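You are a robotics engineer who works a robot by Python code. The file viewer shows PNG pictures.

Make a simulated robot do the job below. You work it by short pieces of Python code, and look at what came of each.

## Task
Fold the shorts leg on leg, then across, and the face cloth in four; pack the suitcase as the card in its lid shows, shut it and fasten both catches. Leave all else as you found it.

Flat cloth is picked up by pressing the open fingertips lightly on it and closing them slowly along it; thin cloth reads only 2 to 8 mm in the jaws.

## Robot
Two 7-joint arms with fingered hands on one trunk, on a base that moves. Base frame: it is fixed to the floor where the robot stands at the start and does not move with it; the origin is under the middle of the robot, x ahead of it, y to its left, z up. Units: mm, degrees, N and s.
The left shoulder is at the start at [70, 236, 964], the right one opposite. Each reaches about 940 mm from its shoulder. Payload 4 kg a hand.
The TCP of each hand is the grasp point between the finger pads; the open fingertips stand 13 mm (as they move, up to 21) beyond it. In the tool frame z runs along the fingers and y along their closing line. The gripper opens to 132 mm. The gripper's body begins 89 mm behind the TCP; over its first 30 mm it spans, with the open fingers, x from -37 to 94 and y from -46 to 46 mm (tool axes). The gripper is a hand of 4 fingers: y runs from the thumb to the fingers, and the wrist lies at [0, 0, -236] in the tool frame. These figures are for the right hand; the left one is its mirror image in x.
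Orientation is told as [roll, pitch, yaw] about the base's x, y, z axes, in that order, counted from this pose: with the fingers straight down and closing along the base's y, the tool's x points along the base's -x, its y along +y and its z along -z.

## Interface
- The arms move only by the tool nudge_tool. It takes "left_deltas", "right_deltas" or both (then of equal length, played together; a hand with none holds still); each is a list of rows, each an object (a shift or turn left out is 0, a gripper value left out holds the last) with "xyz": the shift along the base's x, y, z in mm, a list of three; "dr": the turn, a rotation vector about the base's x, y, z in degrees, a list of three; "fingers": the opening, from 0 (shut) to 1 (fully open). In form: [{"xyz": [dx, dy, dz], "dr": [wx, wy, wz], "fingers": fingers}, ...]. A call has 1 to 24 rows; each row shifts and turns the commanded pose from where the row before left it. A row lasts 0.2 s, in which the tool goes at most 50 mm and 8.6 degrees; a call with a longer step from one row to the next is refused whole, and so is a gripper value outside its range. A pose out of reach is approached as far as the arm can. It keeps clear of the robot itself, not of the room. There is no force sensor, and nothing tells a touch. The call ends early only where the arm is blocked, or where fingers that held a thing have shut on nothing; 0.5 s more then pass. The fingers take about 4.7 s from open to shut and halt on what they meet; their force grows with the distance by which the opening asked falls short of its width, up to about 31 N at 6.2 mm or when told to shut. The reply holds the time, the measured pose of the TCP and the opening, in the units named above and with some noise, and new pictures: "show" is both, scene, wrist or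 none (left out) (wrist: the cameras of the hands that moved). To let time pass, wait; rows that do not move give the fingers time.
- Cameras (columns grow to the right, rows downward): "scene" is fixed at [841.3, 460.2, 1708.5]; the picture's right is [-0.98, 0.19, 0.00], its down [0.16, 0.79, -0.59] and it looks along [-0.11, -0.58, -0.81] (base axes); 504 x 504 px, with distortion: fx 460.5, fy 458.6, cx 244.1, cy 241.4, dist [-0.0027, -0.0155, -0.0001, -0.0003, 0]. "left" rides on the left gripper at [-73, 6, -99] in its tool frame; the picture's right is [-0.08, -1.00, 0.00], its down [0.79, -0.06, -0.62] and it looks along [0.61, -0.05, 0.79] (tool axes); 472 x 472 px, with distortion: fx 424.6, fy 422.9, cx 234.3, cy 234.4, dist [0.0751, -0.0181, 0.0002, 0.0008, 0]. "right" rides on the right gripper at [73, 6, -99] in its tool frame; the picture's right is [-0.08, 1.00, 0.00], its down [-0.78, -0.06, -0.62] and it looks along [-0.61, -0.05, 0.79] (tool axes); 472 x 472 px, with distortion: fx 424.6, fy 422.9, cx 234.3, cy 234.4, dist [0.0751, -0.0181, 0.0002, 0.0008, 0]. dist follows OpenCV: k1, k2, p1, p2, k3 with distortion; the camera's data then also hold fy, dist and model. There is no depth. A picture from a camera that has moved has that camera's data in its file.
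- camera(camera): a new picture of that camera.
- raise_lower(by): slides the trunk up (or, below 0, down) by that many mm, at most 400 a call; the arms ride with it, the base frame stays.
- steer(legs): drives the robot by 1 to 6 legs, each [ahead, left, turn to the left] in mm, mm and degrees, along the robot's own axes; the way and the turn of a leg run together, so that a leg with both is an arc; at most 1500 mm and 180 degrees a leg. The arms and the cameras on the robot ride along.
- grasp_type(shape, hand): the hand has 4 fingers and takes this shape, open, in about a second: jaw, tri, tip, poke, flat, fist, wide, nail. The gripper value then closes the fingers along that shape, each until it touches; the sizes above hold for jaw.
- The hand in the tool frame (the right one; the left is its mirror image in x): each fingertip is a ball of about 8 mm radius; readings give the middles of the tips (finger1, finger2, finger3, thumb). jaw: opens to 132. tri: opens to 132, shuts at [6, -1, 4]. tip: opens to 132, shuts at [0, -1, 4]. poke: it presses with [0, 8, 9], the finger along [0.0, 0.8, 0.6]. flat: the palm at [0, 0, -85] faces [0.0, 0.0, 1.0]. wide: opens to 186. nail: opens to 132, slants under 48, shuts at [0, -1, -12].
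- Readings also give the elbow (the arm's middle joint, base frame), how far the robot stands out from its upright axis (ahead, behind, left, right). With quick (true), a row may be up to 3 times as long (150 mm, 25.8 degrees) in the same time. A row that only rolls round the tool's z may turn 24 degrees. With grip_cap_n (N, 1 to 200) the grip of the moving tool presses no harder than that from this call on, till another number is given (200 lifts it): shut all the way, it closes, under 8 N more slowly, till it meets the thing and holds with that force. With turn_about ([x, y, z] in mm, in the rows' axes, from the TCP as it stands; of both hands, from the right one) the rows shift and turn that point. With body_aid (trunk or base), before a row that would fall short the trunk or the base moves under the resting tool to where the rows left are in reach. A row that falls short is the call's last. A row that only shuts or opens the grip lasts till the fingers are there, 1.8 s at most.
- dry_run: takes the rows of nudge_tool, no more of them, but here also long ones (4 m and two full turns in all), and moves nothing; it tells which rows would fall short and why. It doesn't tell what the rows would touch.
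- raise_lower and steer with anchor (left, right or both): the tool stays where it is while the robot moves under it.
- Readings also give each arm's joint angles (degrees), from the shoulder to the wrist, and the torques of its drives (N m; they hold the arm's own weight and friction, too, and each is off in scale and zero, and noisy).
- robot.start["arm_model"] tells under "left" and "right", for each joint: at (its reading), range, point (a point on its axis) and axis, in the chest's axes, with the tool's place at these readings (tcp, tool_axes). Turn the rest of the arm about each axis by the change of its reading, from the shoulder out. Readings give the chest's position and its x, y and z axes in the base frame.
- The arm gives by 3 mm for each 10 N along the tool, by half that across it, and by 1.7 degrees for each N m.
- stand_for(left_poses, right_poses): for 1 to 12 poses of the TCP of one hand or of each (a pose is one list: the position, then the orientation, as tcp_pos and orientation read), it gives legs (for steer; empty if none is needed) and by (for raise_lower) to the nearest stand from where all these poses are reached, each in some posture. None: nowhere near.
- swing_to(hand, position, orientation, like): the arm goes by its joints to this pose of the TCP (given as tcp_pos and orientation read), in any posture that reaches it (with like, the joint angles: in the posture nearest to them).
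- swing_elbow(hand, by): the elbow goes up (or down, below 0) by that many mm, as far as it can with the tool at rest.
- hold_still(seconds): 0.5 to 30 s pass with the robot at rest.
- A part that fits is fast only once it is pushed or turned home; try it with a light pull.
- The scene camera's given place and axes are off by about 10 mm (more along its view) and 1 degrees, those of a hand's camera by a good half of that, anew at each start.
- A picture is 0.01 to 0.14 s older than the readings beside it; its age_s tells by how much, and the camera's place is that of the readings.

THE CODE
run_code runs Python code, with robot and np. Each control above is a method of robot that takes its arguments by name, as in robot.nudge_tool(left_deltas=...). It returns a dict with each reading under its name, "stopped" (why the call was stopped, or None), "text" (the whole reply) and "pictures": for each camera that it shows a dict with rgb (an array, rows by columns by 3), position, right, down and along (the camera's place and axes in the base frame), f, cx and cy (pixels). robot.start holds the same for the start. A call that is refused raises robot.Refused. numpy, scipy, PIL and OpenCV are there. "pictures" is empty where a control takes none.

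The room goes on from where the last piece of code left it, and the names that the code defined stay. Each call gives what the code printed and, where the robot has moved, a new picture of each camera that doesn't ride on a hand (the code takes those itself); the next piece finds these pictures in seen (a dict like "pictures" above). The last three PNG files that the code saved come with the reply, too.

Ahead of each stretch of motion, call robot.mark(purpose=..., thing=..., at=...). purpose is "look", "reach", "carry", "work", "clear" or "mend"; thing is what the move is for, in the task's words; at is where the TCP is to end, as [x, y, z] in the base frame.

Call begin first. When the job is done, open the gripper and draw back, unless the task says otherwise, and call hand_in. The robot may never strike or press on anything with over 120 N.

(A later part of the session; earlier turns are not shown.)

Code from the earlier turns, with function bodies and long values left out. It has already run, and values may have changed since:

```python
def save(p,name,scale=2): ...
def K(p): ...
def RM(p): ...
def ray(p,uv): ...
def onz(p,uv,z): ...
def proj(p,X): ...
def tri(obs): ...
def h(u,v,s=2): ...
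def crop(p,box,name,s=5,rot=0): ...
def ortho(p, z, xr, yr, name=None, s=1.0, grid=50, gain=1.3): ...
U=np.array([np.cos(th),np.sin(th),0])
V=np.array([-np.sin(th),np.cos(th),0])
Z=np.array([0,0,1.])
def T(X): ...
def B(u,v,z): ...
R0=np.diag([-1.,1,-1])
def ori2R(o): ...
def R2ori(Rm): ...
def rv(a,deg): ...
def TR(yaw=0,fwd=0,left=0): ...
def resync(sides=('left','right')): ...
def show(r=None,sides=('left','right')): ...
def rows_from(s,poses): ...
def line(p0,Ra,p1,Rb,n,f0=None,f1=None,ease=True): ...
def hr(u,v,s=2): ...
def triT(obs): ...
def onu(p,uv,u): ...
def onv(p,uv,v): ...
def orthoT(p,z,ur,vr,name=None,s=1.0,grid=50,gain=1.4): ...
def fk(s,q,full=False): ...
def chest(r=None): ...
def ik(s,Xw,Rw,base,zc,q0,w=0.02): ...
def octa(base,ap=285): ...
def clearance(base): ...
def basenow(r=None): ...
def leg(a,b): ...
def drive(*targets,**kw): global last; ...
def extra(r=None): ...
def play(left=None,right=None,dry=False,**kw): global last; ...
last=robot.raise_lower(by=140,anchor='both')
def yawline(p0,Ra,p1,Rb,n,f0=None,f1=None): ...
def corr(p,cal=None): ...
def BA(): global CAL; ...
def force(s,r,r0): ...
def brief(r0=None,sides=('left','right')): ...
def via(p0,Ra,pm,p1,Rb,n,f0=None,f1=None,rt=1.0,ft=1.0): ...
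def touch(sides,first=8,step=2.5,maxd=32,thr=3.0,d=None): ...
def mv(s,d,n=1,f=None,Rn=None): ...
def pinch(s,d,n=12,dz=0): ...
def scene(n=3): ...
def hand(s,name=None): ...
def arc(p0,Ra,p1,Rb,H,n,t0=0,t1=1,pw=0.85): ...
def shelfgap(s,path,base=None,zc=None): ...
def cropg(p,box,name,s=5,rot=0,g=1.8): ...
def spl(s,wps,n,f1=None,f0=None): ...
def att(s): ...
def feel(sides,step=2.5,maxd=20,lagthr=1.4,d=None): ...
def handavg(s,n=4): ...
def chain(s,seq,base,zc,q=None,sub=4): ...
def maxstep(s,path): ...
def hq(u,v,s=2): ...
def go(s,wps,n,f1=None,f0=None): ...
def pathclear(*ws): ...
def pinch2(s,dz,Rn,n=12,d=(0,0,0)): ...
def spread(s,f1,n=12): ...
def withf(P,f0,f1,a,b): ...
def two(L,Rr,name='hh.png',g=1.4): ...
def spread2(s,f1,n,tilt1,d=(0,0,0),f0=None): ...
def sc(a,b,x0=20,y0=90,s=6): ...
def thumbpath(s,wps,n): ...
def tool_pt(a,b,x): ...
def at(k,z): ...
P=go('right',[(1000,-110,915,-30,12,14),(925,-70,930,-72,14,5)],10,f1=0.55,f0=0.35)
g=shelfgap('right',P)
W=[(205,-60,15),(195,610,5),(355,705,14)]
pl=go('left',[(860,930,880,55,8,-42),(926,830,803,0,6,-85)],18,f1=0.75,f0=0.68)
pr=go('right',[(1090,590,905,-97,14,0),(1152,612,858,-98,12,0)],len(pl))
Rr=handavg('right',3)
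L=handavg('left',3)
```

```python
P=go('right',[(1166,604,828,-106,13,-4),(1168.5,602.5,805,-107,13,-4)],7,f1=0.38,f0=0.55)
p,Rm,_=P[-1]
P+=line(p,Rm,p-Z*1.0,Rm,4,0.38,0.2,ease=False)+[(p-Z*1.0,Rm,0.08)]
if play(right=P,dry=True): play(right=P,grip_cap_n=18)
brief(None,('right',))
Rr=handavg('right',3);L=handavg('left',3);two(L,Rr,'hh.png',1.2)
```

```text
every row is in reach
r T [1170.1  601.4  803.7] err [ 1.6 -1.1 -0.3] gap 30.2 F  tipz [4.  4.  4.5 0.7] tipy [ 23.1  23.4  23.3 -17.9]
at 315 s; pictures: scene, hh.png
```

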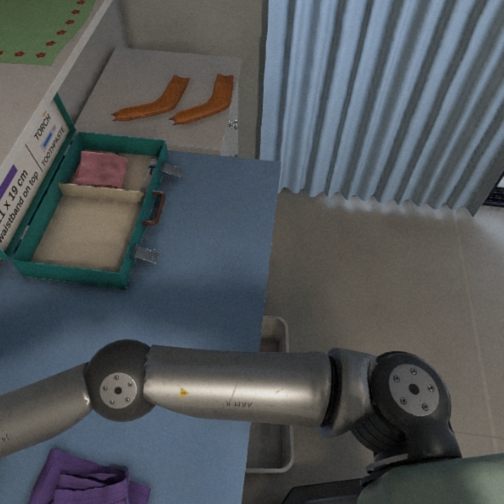

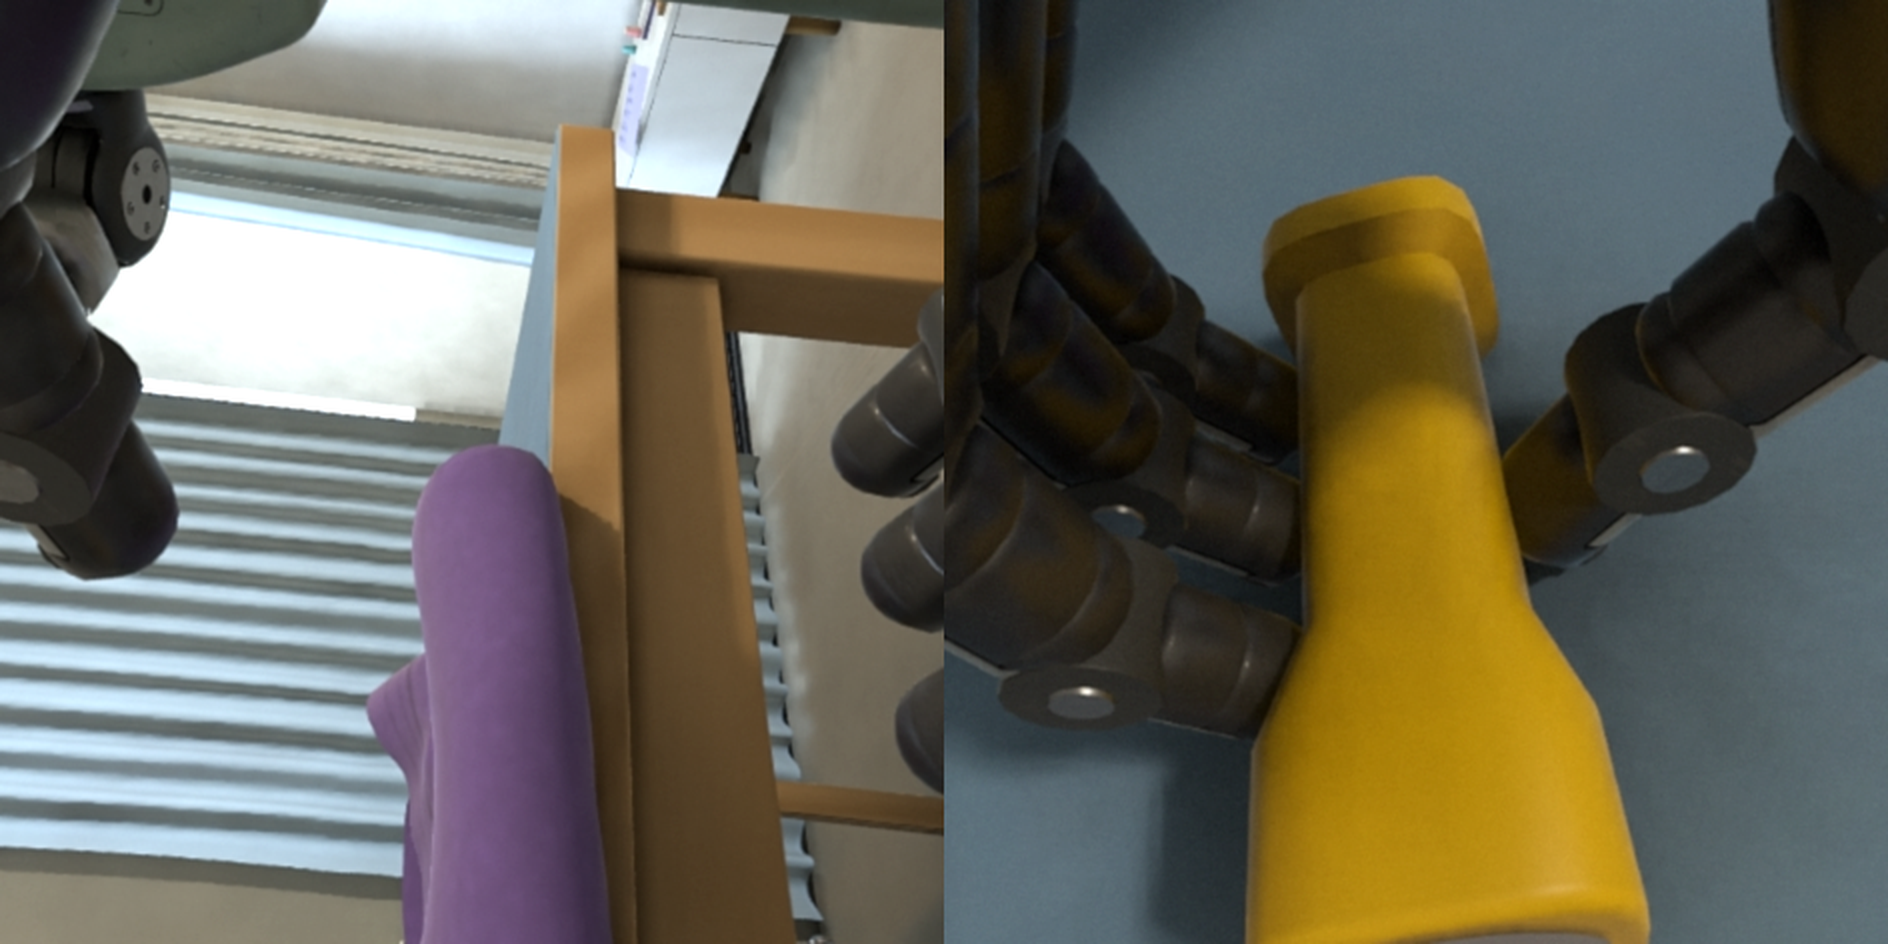

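```python
for nm,uv,v in (('top near',(412,545),712),('top mid',(425,700),722),('top',(420,940),728),('bottom near',(552,480),716),('bottom mid',(585,700),722),('bottom',(610,940),728),('near end',(495,446),722),('table top edge',(551,440),714),('table under edge',(620,440),714),('under edge',(636,940),714),('corner',(560,127),714),('waist tip',(368,710),585)):
    print(nm,T(onv(L,hr(*uv),v)))
robot.mark(purpose='carry',thing='torch',at=list(B(985,460,895)))
pr=go('right',[(1165,598,850,-104,13,-3),(1085,520,890,-40,10,0),(985,460,895,40,8,0)],22)
pl=go('left',[(934,770,797,0,6,-85)],len(pr))
if play(left=pl,right=pr,dry=True): play(left=pl,right=pr)
brief()
Rr=handavg('right',3);L2=handavg('left',3);two(L2,Rr,'hh.png',1.2)
```

```text
top near [872.5 712.  821.2]
top mid [920.2 722.  812.3]
top [971.8 728.  807.5]
bottom near [847.5 716.  781.7]
bottom mid [916.  722.  772.1]
bottom [968.3 728.  767.7]
near end [841.5 722.  800. ]
table top edge [831.4 714.  782.2]
table under edge [828.5 714.  760.3]
under edge [966.6 714.  758.8]
corner [675.7 714.  783.8]
waist tip [884.4 585.  835.9]
every row is in reach
l T [933.4 770.8 796. ] err [-0.6  0.8 -1. ] gap 97.3 F  tipz [5.8 5.3 5.  3.2] tipy [ 56.7  57.3  56.6 -59.3]
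r T [985.8 459.5 894.1] err [ 0.8 -0.5 -0.9] gap 27.9 F  tipz [5.8 4.8 4.6 1.6] tipy [ 22.6  22.   22.8 -18. ]
at 323 s; pictures: scene, hh.png
```

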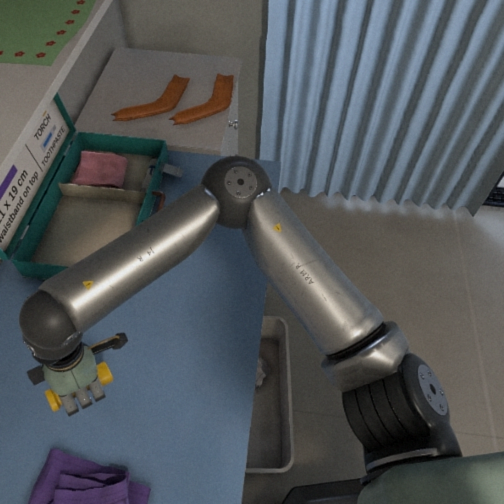

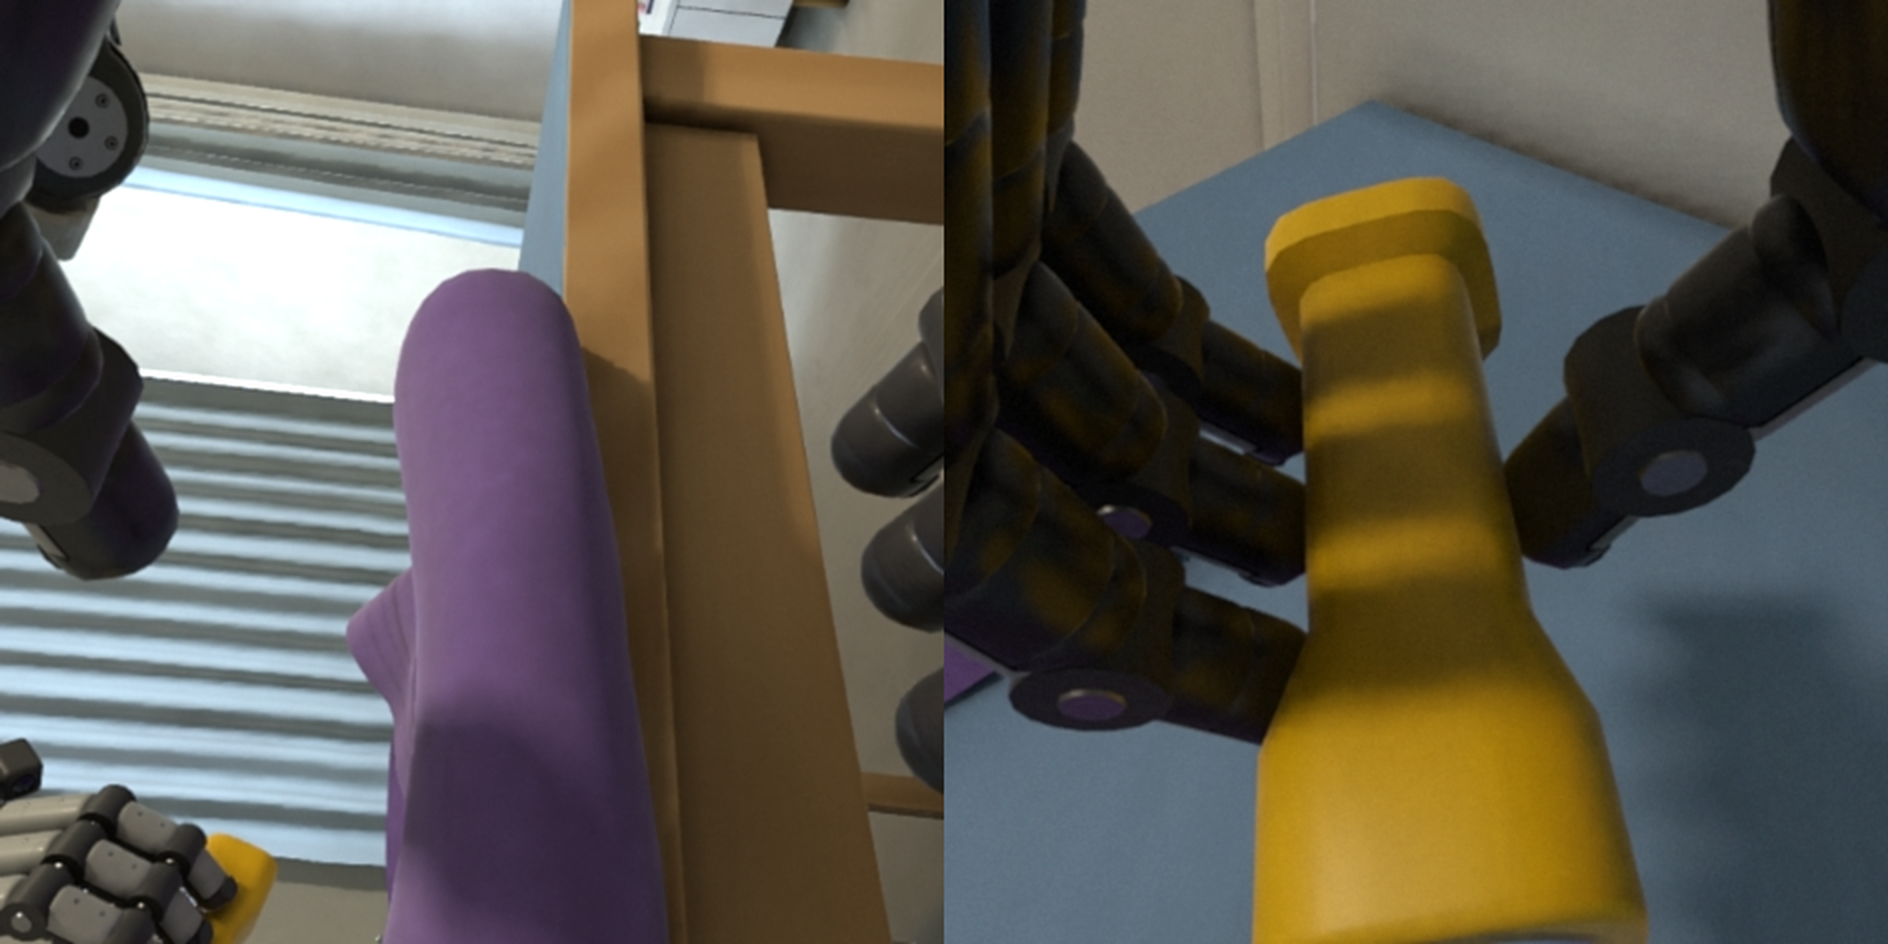

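```python
robot.mark(purpose='reach',thing='shorts',at=list(B(935,732,790)))
P=thumbpath('left',[(939,710,838,0,6,-83,0.75),(941,688,826,0,6,-81,0.75)],[4,3])
if play(left=P,dry=True): play(left=P,grip_cap_n=15)
r0=feel(('left',),3.5,21,1.0)
brief(r0,('left',))
L2=handavg('left',3);cropg(L2,(0,0,472,472),'o1.png',2,90,1.2)
```

```text
every row is in reach
l cmd [940.7 700.3 764.2] lag -0.6 F [-1.1  1.7  0.7]
l cmd [940.7 700.3 760.7] lag -0.4 F [-1.2  1.2  0.6]
l cmd [940.7 700.3 757.2] lag -0.7 F [-1.1  1.4  0.8]
l cmd [940.7 700.3 753.7] lag -0.3 F [-0.3  1.   0.9]
l cmd [940.7 700.3 750.2] lag -0.1 F [-0.8  1.4  1.1]
l cmd [940.7 700.3 746.7] lag -0.7 F [-0.8  0.7  0.8]
l T [939.8 700.9 745.7] err [-0.9  0.6 -1. ] gap 97.3 F [-0.8  0.7  0.8] tipz [5.8 5.3 5.  3.2] tipy [ 56.7  57.3  56.6 -59.3]
at 328 s; pictures: scene, o1.png
```

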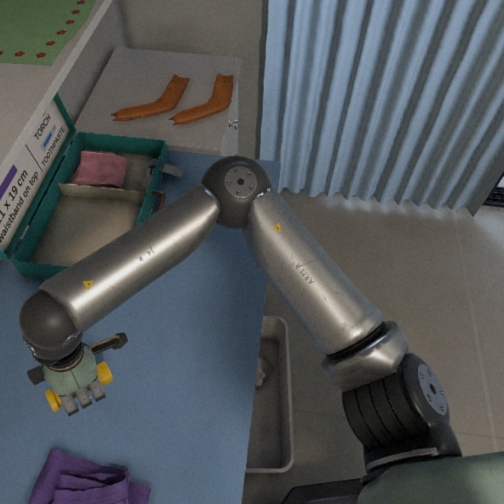

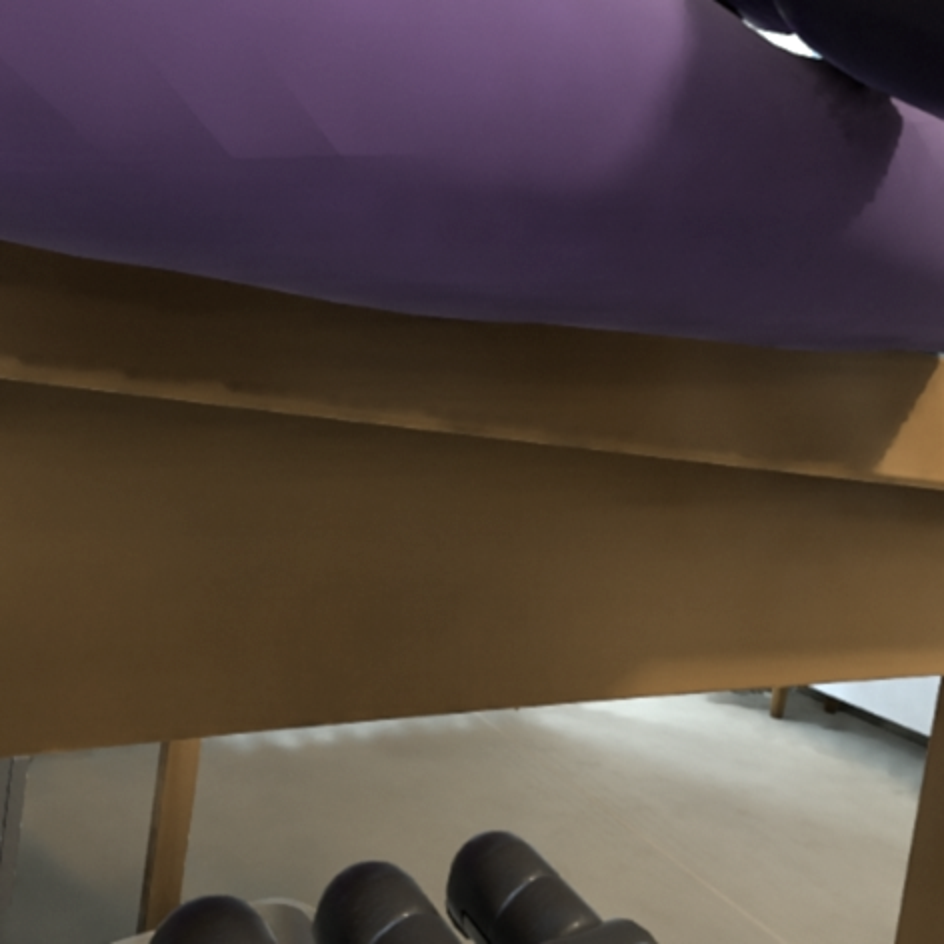

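```python
r1=feel(('left',),2.5,10,1.2)
brief(r0,('left',))
```

```text
l cmd [940.7 700.3 744.2] lag 0.6 F [-0.5  0.9  1.5]
l cmd [940.7 700.3 741.7] lag 0.6 F [-0.5  1.3  2.2]
l cmd [940.7 700.3 739.2] lag 1.9 F [-1.2  1.9  3.3]
l T [940.8 701.  740.1] err [0.1 0.8 0.9] gap 98.6 F [-2.   2.6  4.2] tipz [5.8 5.3 5.  3.1] tipy [ 56.7  57.3  56.6 -60.5]
at 330 s; pictures: scene
```

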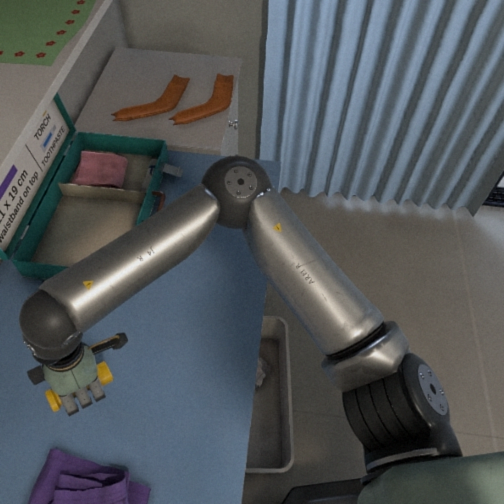

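```python
robot.mark(purpose='work',thing='shorts',at=list(B(938,722,740)))
play(left=mv('left',(-2,21,0),4))
robot.mark(purpose='reach',thing='shorts',at=list(B(936,732,790)))
P=thumbpath('left',[(939,711,820,0,6,-83,0.72),(937,728,817,0,6,-85,0.62)],[3,3])
play(left=P)
L2=handavg('left',3);cropg(L2,(0,0,472,472),'o1.png',2,90,1.4)
brief(r0,('left',))
```

```text
l T [936.8 735.9 765.9] err [ 0.1  0.5 -0.6] gap 82.5 F [-0.8  0.8  0.8] tipz [4.2 5.8 5.7 3.5] tipy [ 47.4  48.3  47.9 -51.3]
at 332 s; pictures: scene, o1.png
```

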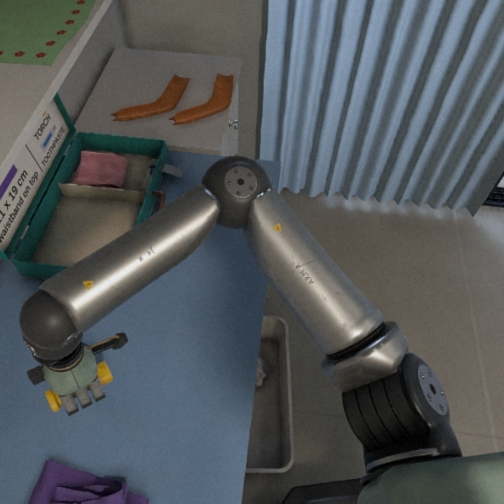

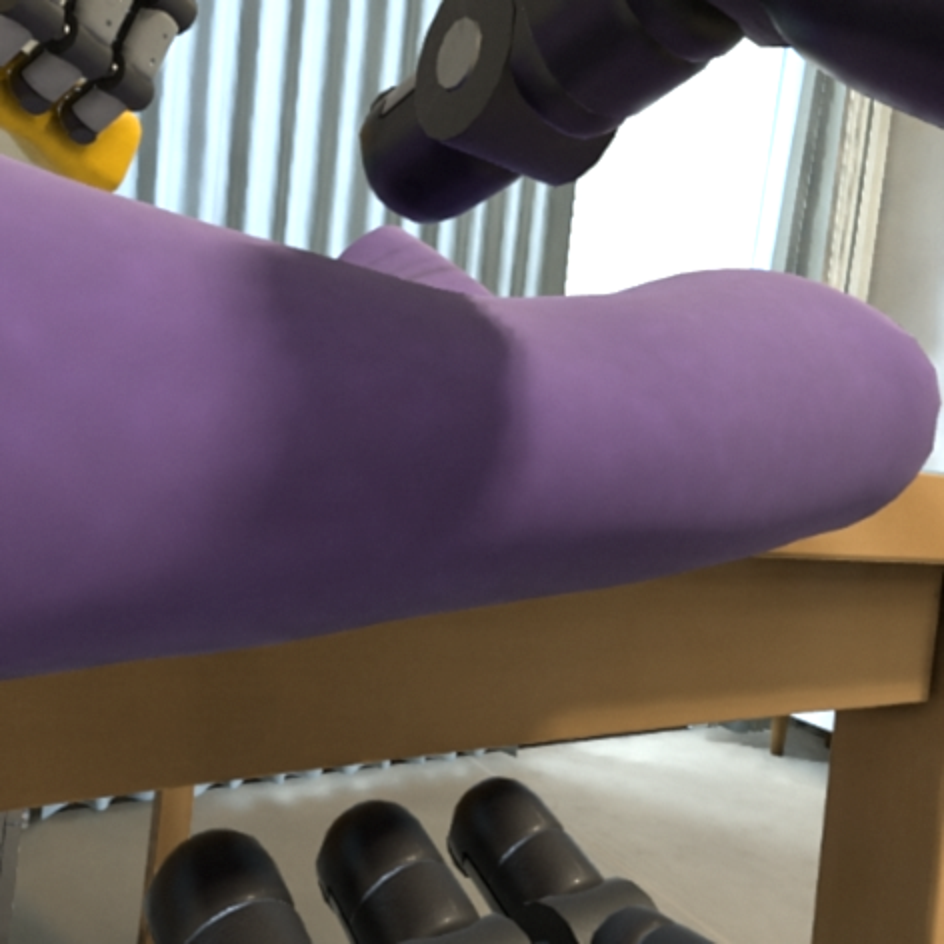

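```python
P=thumbpath('left',[(937,724,814,0,5,-88,0.5),(937,726,806,0,5,-88,0.2),(937,727,802,0,5,-87,0.0)],[3,8,5])
P+=[P[-1]]*2
play(left=P,grip_cap_n=14)
brief(r0,('left',))
L2=handavg('left',3);cropg(L2,(0,0,472,472),'o1.png',2,90,1.4)
```

```text
l T [937.2 731.6 792. ] err [ 0.4  1.1 -0.2] gap 5.6 F [-0.4  1.1  1. ] tipz [4.7 6.8 3.5 4.7] tipy [  3.8   9.6  23.7 -12.4]
at 337 s; pictures: scene, o1.png
```

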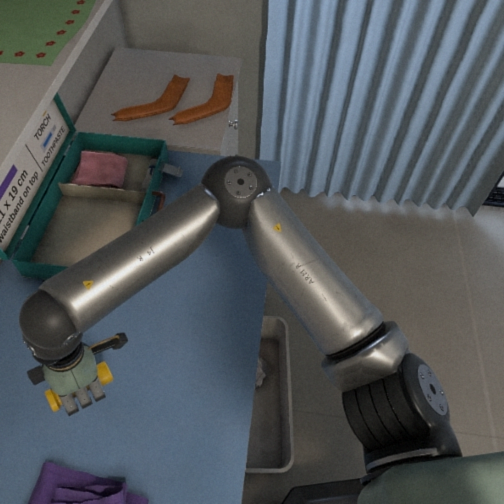

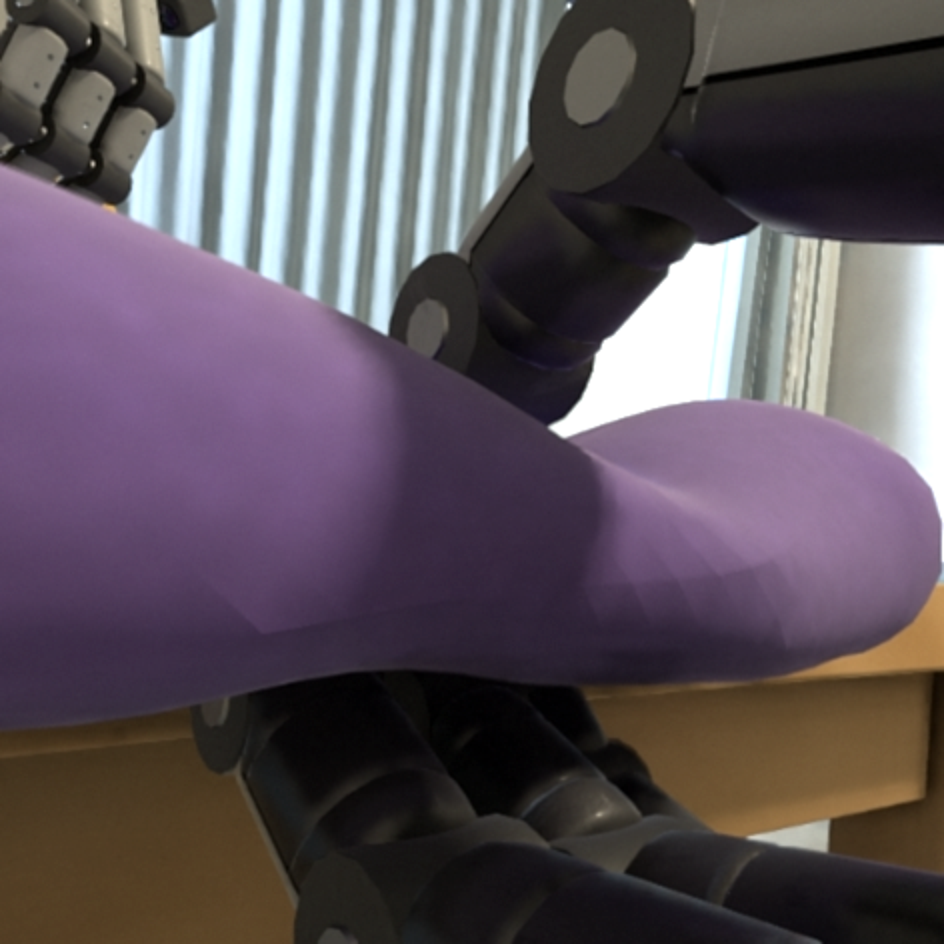

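```python
def Rh(head,pitch): return rv(Z,head)@TR(90,pitch,0)
def goR(s,wps,n,f1=None,f0=None):
    "waypoints (u,v,z,R)"
    out=[]
    for u,v,z,Rm in wps:
        zt=T(Rm[:,2]);fwd=np.degrees(np.arcsin(zt[0]));lf=np.degrees(np.arctan2(zt[1],-zt[2]))
        Y=rv(V,fwd+1e-9)@rv(U,-lf+1e-9)@Rm@R0.T;yaw=np.degrees(np.arctan2(Y[1,0],Y[0,0]))+18.2
        out.append((u,v,z,yaw,fwd,lf))
    print(np.round(out,0).tolist());return go(s,out,n,f1,f0)
robot.mark(purpose='carry',thing='shorts',at=list(B(1085,68,815)))
P=goR('left',[(936,735,815,Rh(-85,83)),(935,712,885,Rh(-85,66)),(928,712,965,Rh(-75,52)),(908,770,1005,Rh(-45,45))],16)
if play(left=P,dry=True): play(left=P)
brief(r0);print(last['left_joint angles'])
L2=handavg('left',3);Rr=handavg('right',3);two(L2,Rr,'hh.png',1.2)
```

```text
[[936.0, 735.0, 815.0, 1.0, 5.0, -83.0], [935.0, 712.0, 885.0, 2.0, 5.0, -66.0], [928.0, 712.0, 965.0, 9.0, 12.0, -51.0], [908.0, 770.0, 1005.0, 35.0, 30.0, -35.0]]
every row is in reach
l T [ 907.4  770.4 1004.8] err [-0.6  0.4 -0.2] gap 4.6 F [-18.4   7.9   7.7] tipz [4.7 6.9 4.  3. ] tipy [  3.8  12.7  20.3 -10.1]
r T [985.7 459.4 894.1] err [ 0.7 -0.6 -0.9] gap 27.2 F [-0.8 -0.2  1.2] tipz [4.3 4.8 4.6 1.9] tipy [ 21.8  22.   23.5 -19.2]
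[125.2, 30.8, -111.1, 114.8, -34.3, 4.0, -56.4]
at 340 s; pictures: scene, hh.png
```

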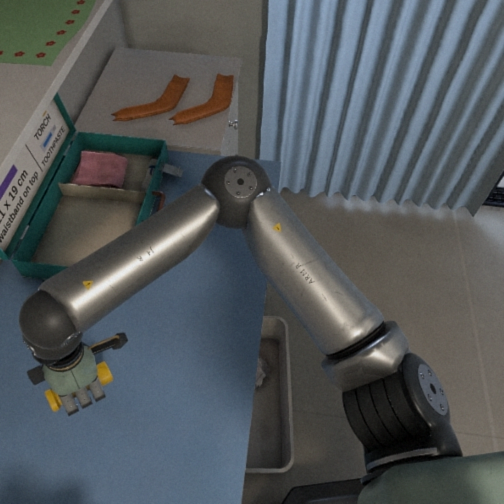

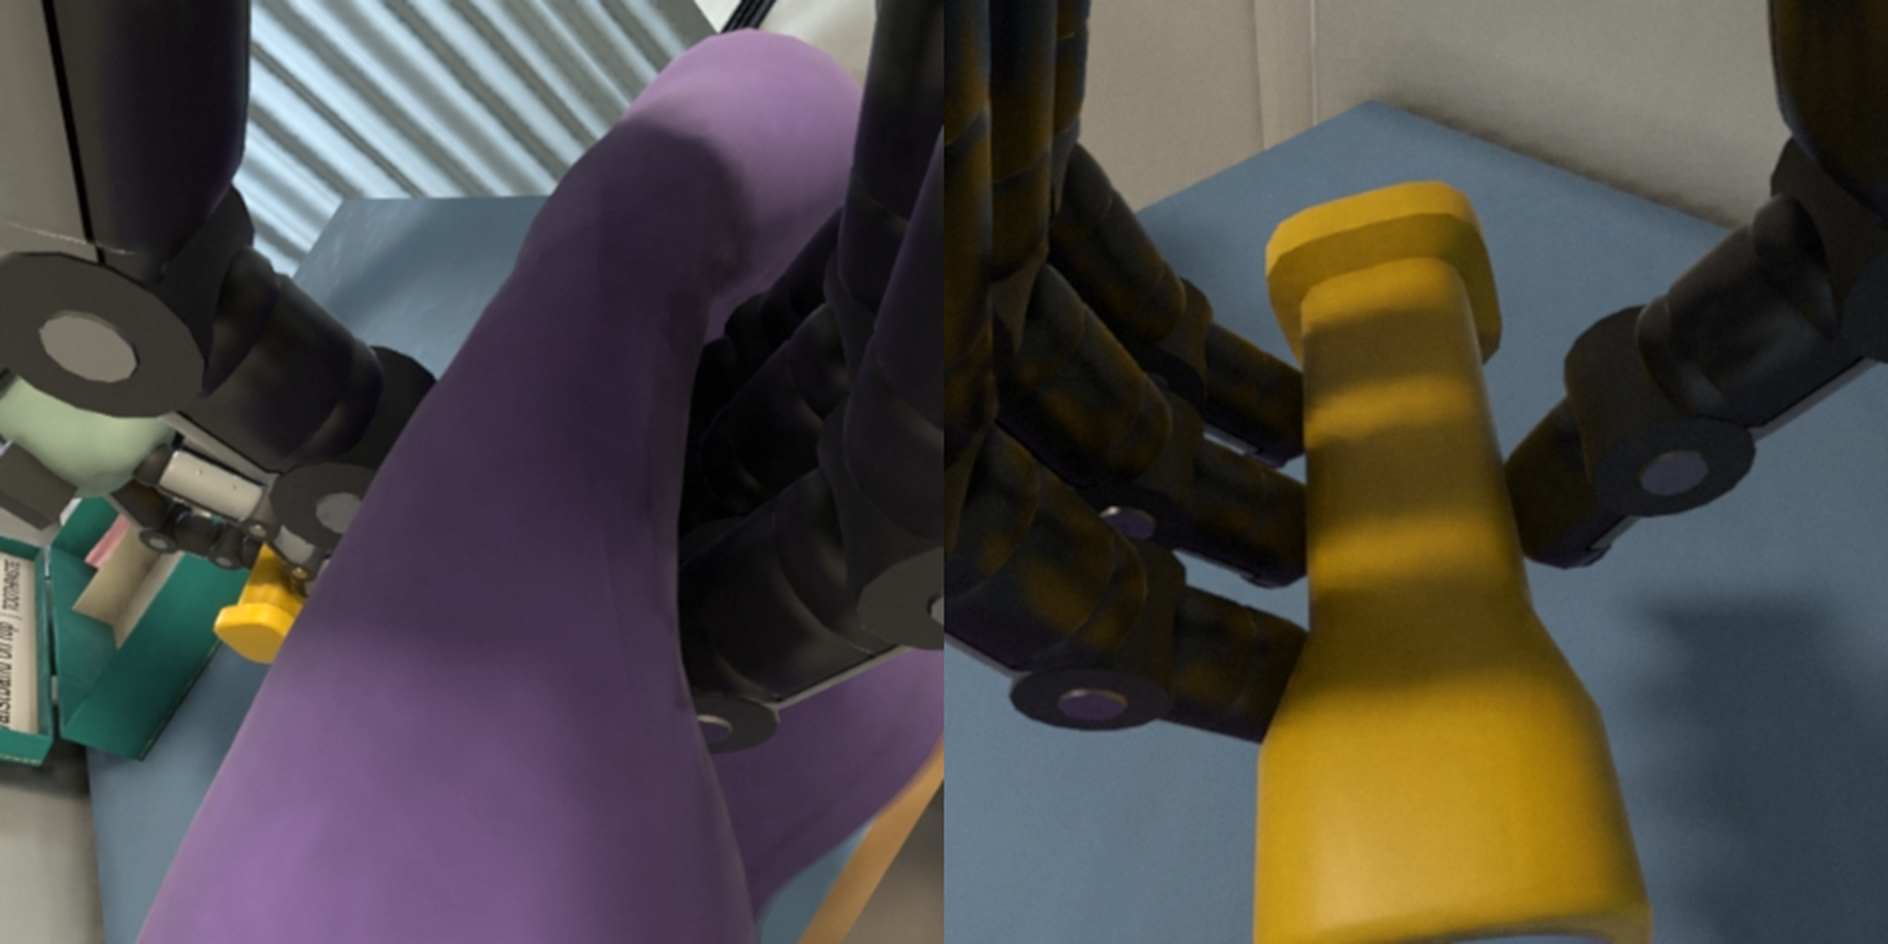

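```python
robot.mark(purpose='carry',thing='shorts and torch',at=list(B(1085,68,815)))
W=[(195,615,5),(205,120,-10),(252,10,-23)]
print(pathclear(basenow(),*W))
drive(*W)
print(att('right'),att('left'));brief()
S=scene(8);cropg(S,(150,80,330,260),'o1.png',6,0,1.5)
L2=handavg('left',3);Rr=handavg('right',3);two(L2,Rr,'hh.png',1.2)
```

```text
[34, 43, 20]
[[-172.53493545283104, -57.03592573249051, -9.399999999999999], [31.672451317846658, -495.50652571271553, -15.0], [76.4701394799361, -92.31934856837421, -13.0]] -> [253.5   2.7 -23.3] (22, array([580.5,  10.9])) None
(np.float64(608.7076792660924), np.float64(-563.9948414679765), np.float64(894.7), np.float64(2.169765920097433), np.float64(6.210789028410907), np.float64(-4.840743638143314)) (np.float64(736.4700378889186), np.float64(-269.6655025988581), np.float64(1005.1), np.float64(5.602554088910065), np.float64(5.436510033534468), np.float64(-44.74060687659954))
l T [ 736.5 -269.7 1005.1] err [0. 0. 0.] gap 4.6 F  tipz [4.7 6.9 4.  3. ] tipy [  3.8  12.7  20.3 -10.1]
r T [ 608.7 -564.   894.7] err [0. 0. 0.] gap 27.2 F  tipz [4.3 4.8 4.6 1.9] tipy [ 21.8  22.   23.5 -19.2]
at 347 s; pictures: scene, o1.png, hh.png
```

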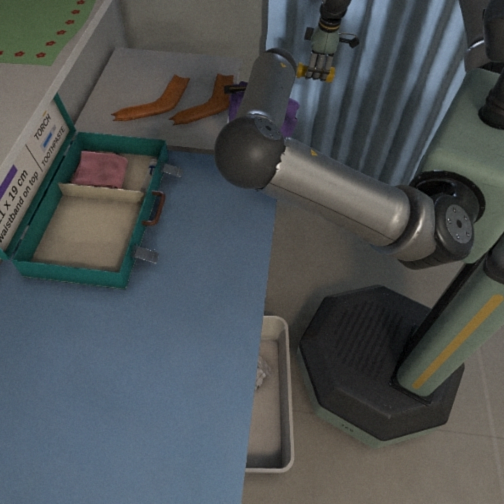

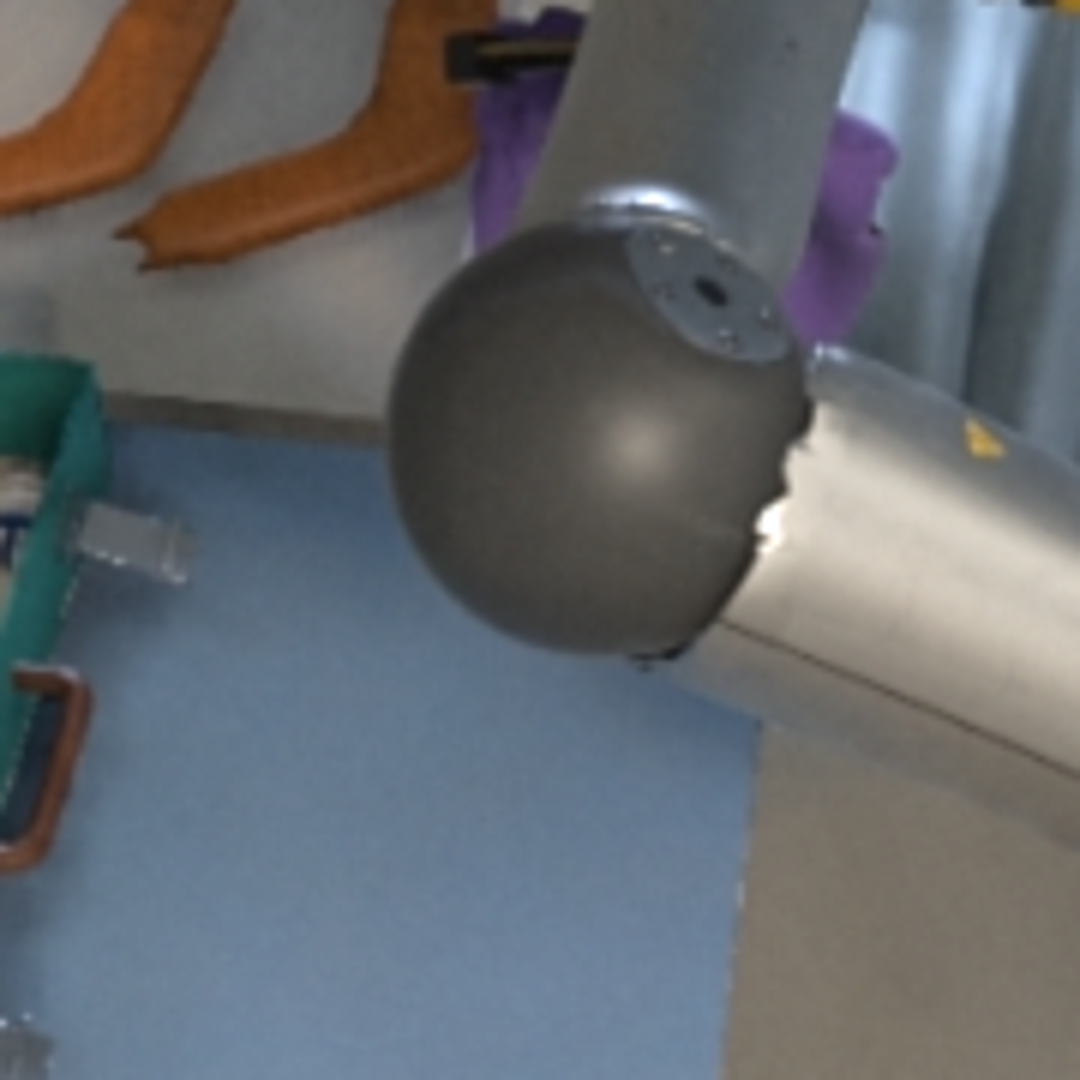

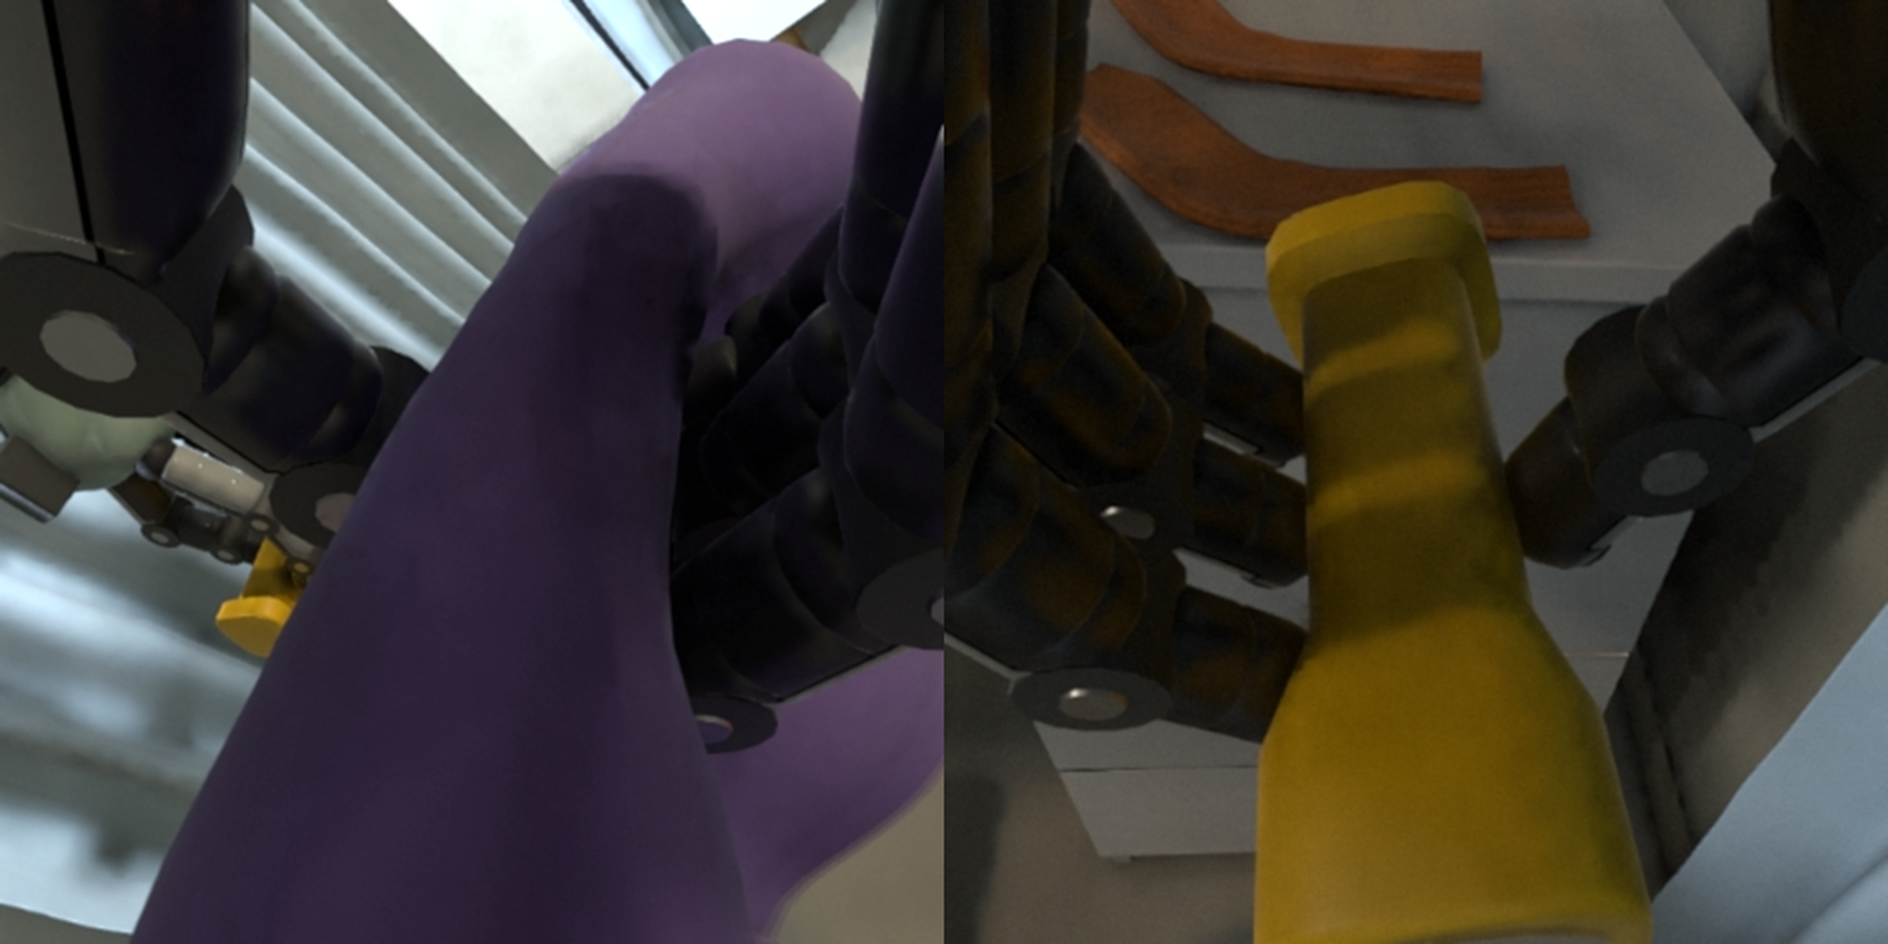

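```python
robot.mark(purpose='carry',thing='shorts',at=list(B(1085,68,815)))
P=goR('left',[(830,-90,1020,Rh(-42,46)),(915,45,1035,Rh(-5,50))],15)
g=shelfgap('left',P);print(g)
if g>5 and play(left=P,dry=True): play(left=P)
brief(None,('left',));print(last['left_joint angles'],T(np.array(last['left_elbow'])) if 'left_elbow' in last else [k for k in last])
S=scene(8);cropg(S,(60,110,260,310),'o1.png',5,0,1.5)
L2=handavg('left',3);cropg(L2,(0,0,472,472),'o2.png',2,180,1.4)
```

```text
[[830.0, -90.0, 1020.0, 38.0, 32.0, -35.0], [915.0, 45.0, 1035.0, 82.0, 50.0, -6.0]]
189
every row is in reach
l T [ 915.3   45.8 1034.7] err [ 0.3  0.8 -0.3] gap 4.3 F  tipz [4.7 7.7 4.  3. ] tipy [ 3.8 13.  20.3 -8.8]
[142.5, 46.3, -123.9, 126.7, -76.9, -18.9, 1.8] [ 659.2  342.1 1298.9]
at 352 s; pictures: scene, o1.png, o2.png
```

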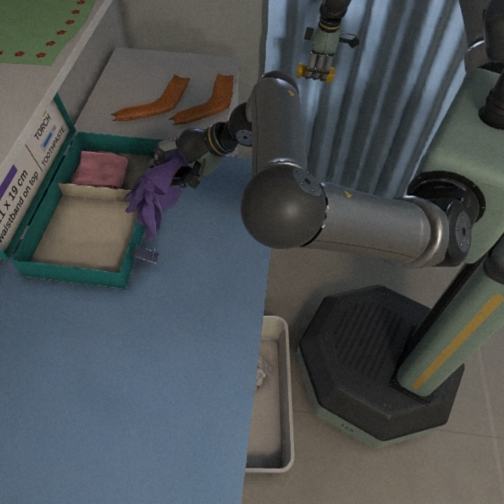

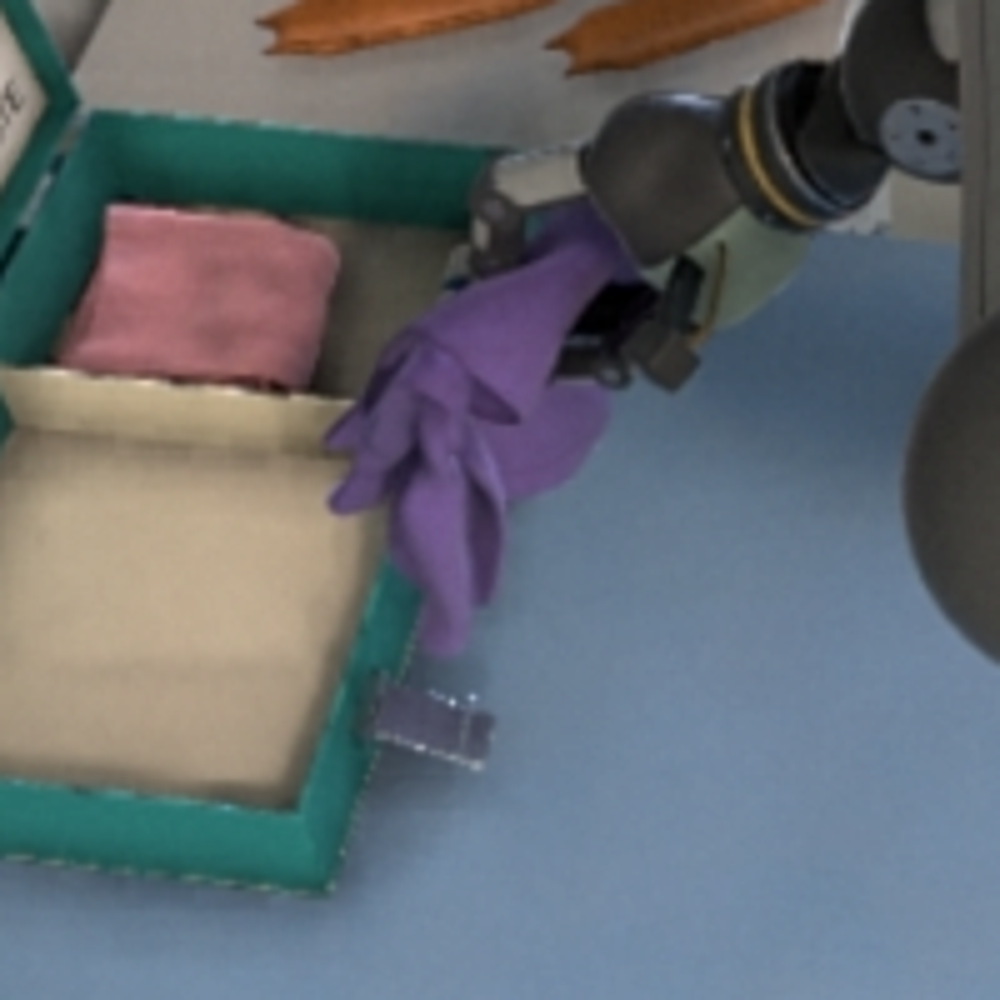

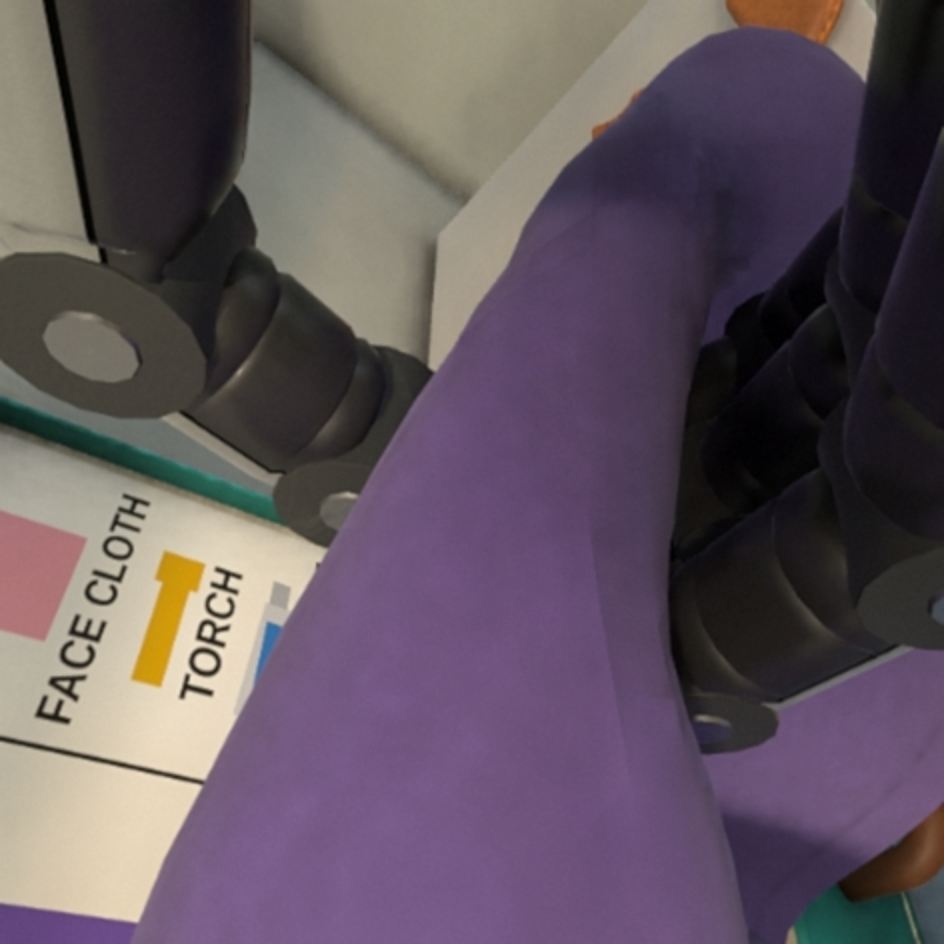

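```python
for nm,uv in (('hem left',(445,655)),('hem2',(490,600)),('waist a',(335,508)),('waist b',(326,442)),('hem right',(605,410)),('hem mid',(570,475)),('fold left',(520,420))):
    print(nm,[T(onv(S,sc(*uv,60,110,5),v)) for v in (-50,0,50,100,130,160)])
```

```text
hem left [array([1036.3,  -50. ,  626.6]), array([1011. ,   -0. ,  698.7]), array([985.7,  50. , 770.8]), array([960.5, 100. , 842.9]), array([945.3, 130. , 886.2]), array([930.1, 160. , 929.4])]
hem2 [array([1000.7,  -50. ,  685.3]), array([977.8,  -0. , 753.4]), array([954.9,  50. , 821.6]), array([932.1, 100. , 889.8]), array([918.3, 130. , 930.7]), array([904.6, 160. , 971.6])]
waist a [array([1075.7,  -50. ,  752.8]), array([1047.8,   -0. ,  816.4]), array([1019.9,   50. ,  880.1]), array([992. , 100. , 943.7]), array([975.2, 130. , 981.9]), array([ 958.5,  160. , 1020.1])]
waist b [array([1069.2,  -50. ,  807.1]), array([1041.8,   -0. ,  867.1]), array([1014.3,   50. ,  927.1]), array([986.8, 100. , 987.1]), array([ 970.3,  130. , 1023.1]), array([ 953.8,  160. , 1059.1])]
hem right [array([916.8, -50. , 854.9]), array([899.5,   0. , 911.7]), array([882.3,  50. , 968.5]), array([ 865. ,  100. , 1025.3]), array([ 854.6,  130. , 1059.4]), array([ 844.3,  160. , 1093.5])]
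hem mid [array([941. , -50. , 801.6]), array([922.1,   0. , 862. ]), array([903.2,  50. , 922.4]), array([884.3, 100. , 982.8]), array([ 873.,  130., 1019.]), array([ 861.7,  160. , 1055.2])]
fold left [array([961.9, -50. , 840.5]), array([941.6,  -0. , 898.3]), array([921.3,  50. , 956.1]), array([ 901. ,  100. , 1013.8]), array([ 888.8,  130. , 1048.5]), array([ 876.7,  160. , 1083.2])]
at 352 s; pictures: none, as the robot has not moved
```

```python
P=goR('left',[(1020,66,1036,Rh(3,52)),(1130,68,1000,Rh(8,52)),(1185,68,968,Rh(8,50)),(1218,68,955,Rh(8,48))],14)
g=shelfgap('left',P);print(g)
if g>5 and play(left=P,dry=True): play(left=P)
brief(None,('left',));print(last['left_joint angles'])
S=scene(8);cropg(S,(0,110,200,310),'o1.png',5,0,1.5)
L2=handavg('left',3);cropg(L2,(0,0,472,472),'o2.png',2,180,1.4)
```

```text
[[1020.0, 66.0, 1036.0, 95.0, 52.0, 4.0], [1130.0, 68.0, 1000.0, 103.0, 51.0, 10.0], [1185.0, 68.0, 968.0, 102.0, 49.0, 9.0], [1218.0, 68.0, 955.0, 102.0, 47.0, 9.0]]
43
every row is in reach
l T [1218.9   68.4  954.6] err [ 0.9  0.4 -0.4] gap 4.5 F  tipz [4.8 7.7 4.  3. ] tipy [ 4.7 13.  20.3 -8.8]
[107.2, 26.5, -120.5, 45.6, -54.0, -11.0, -38.1]
at 357 s; pictures: scene, o1.png, o2.png
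```

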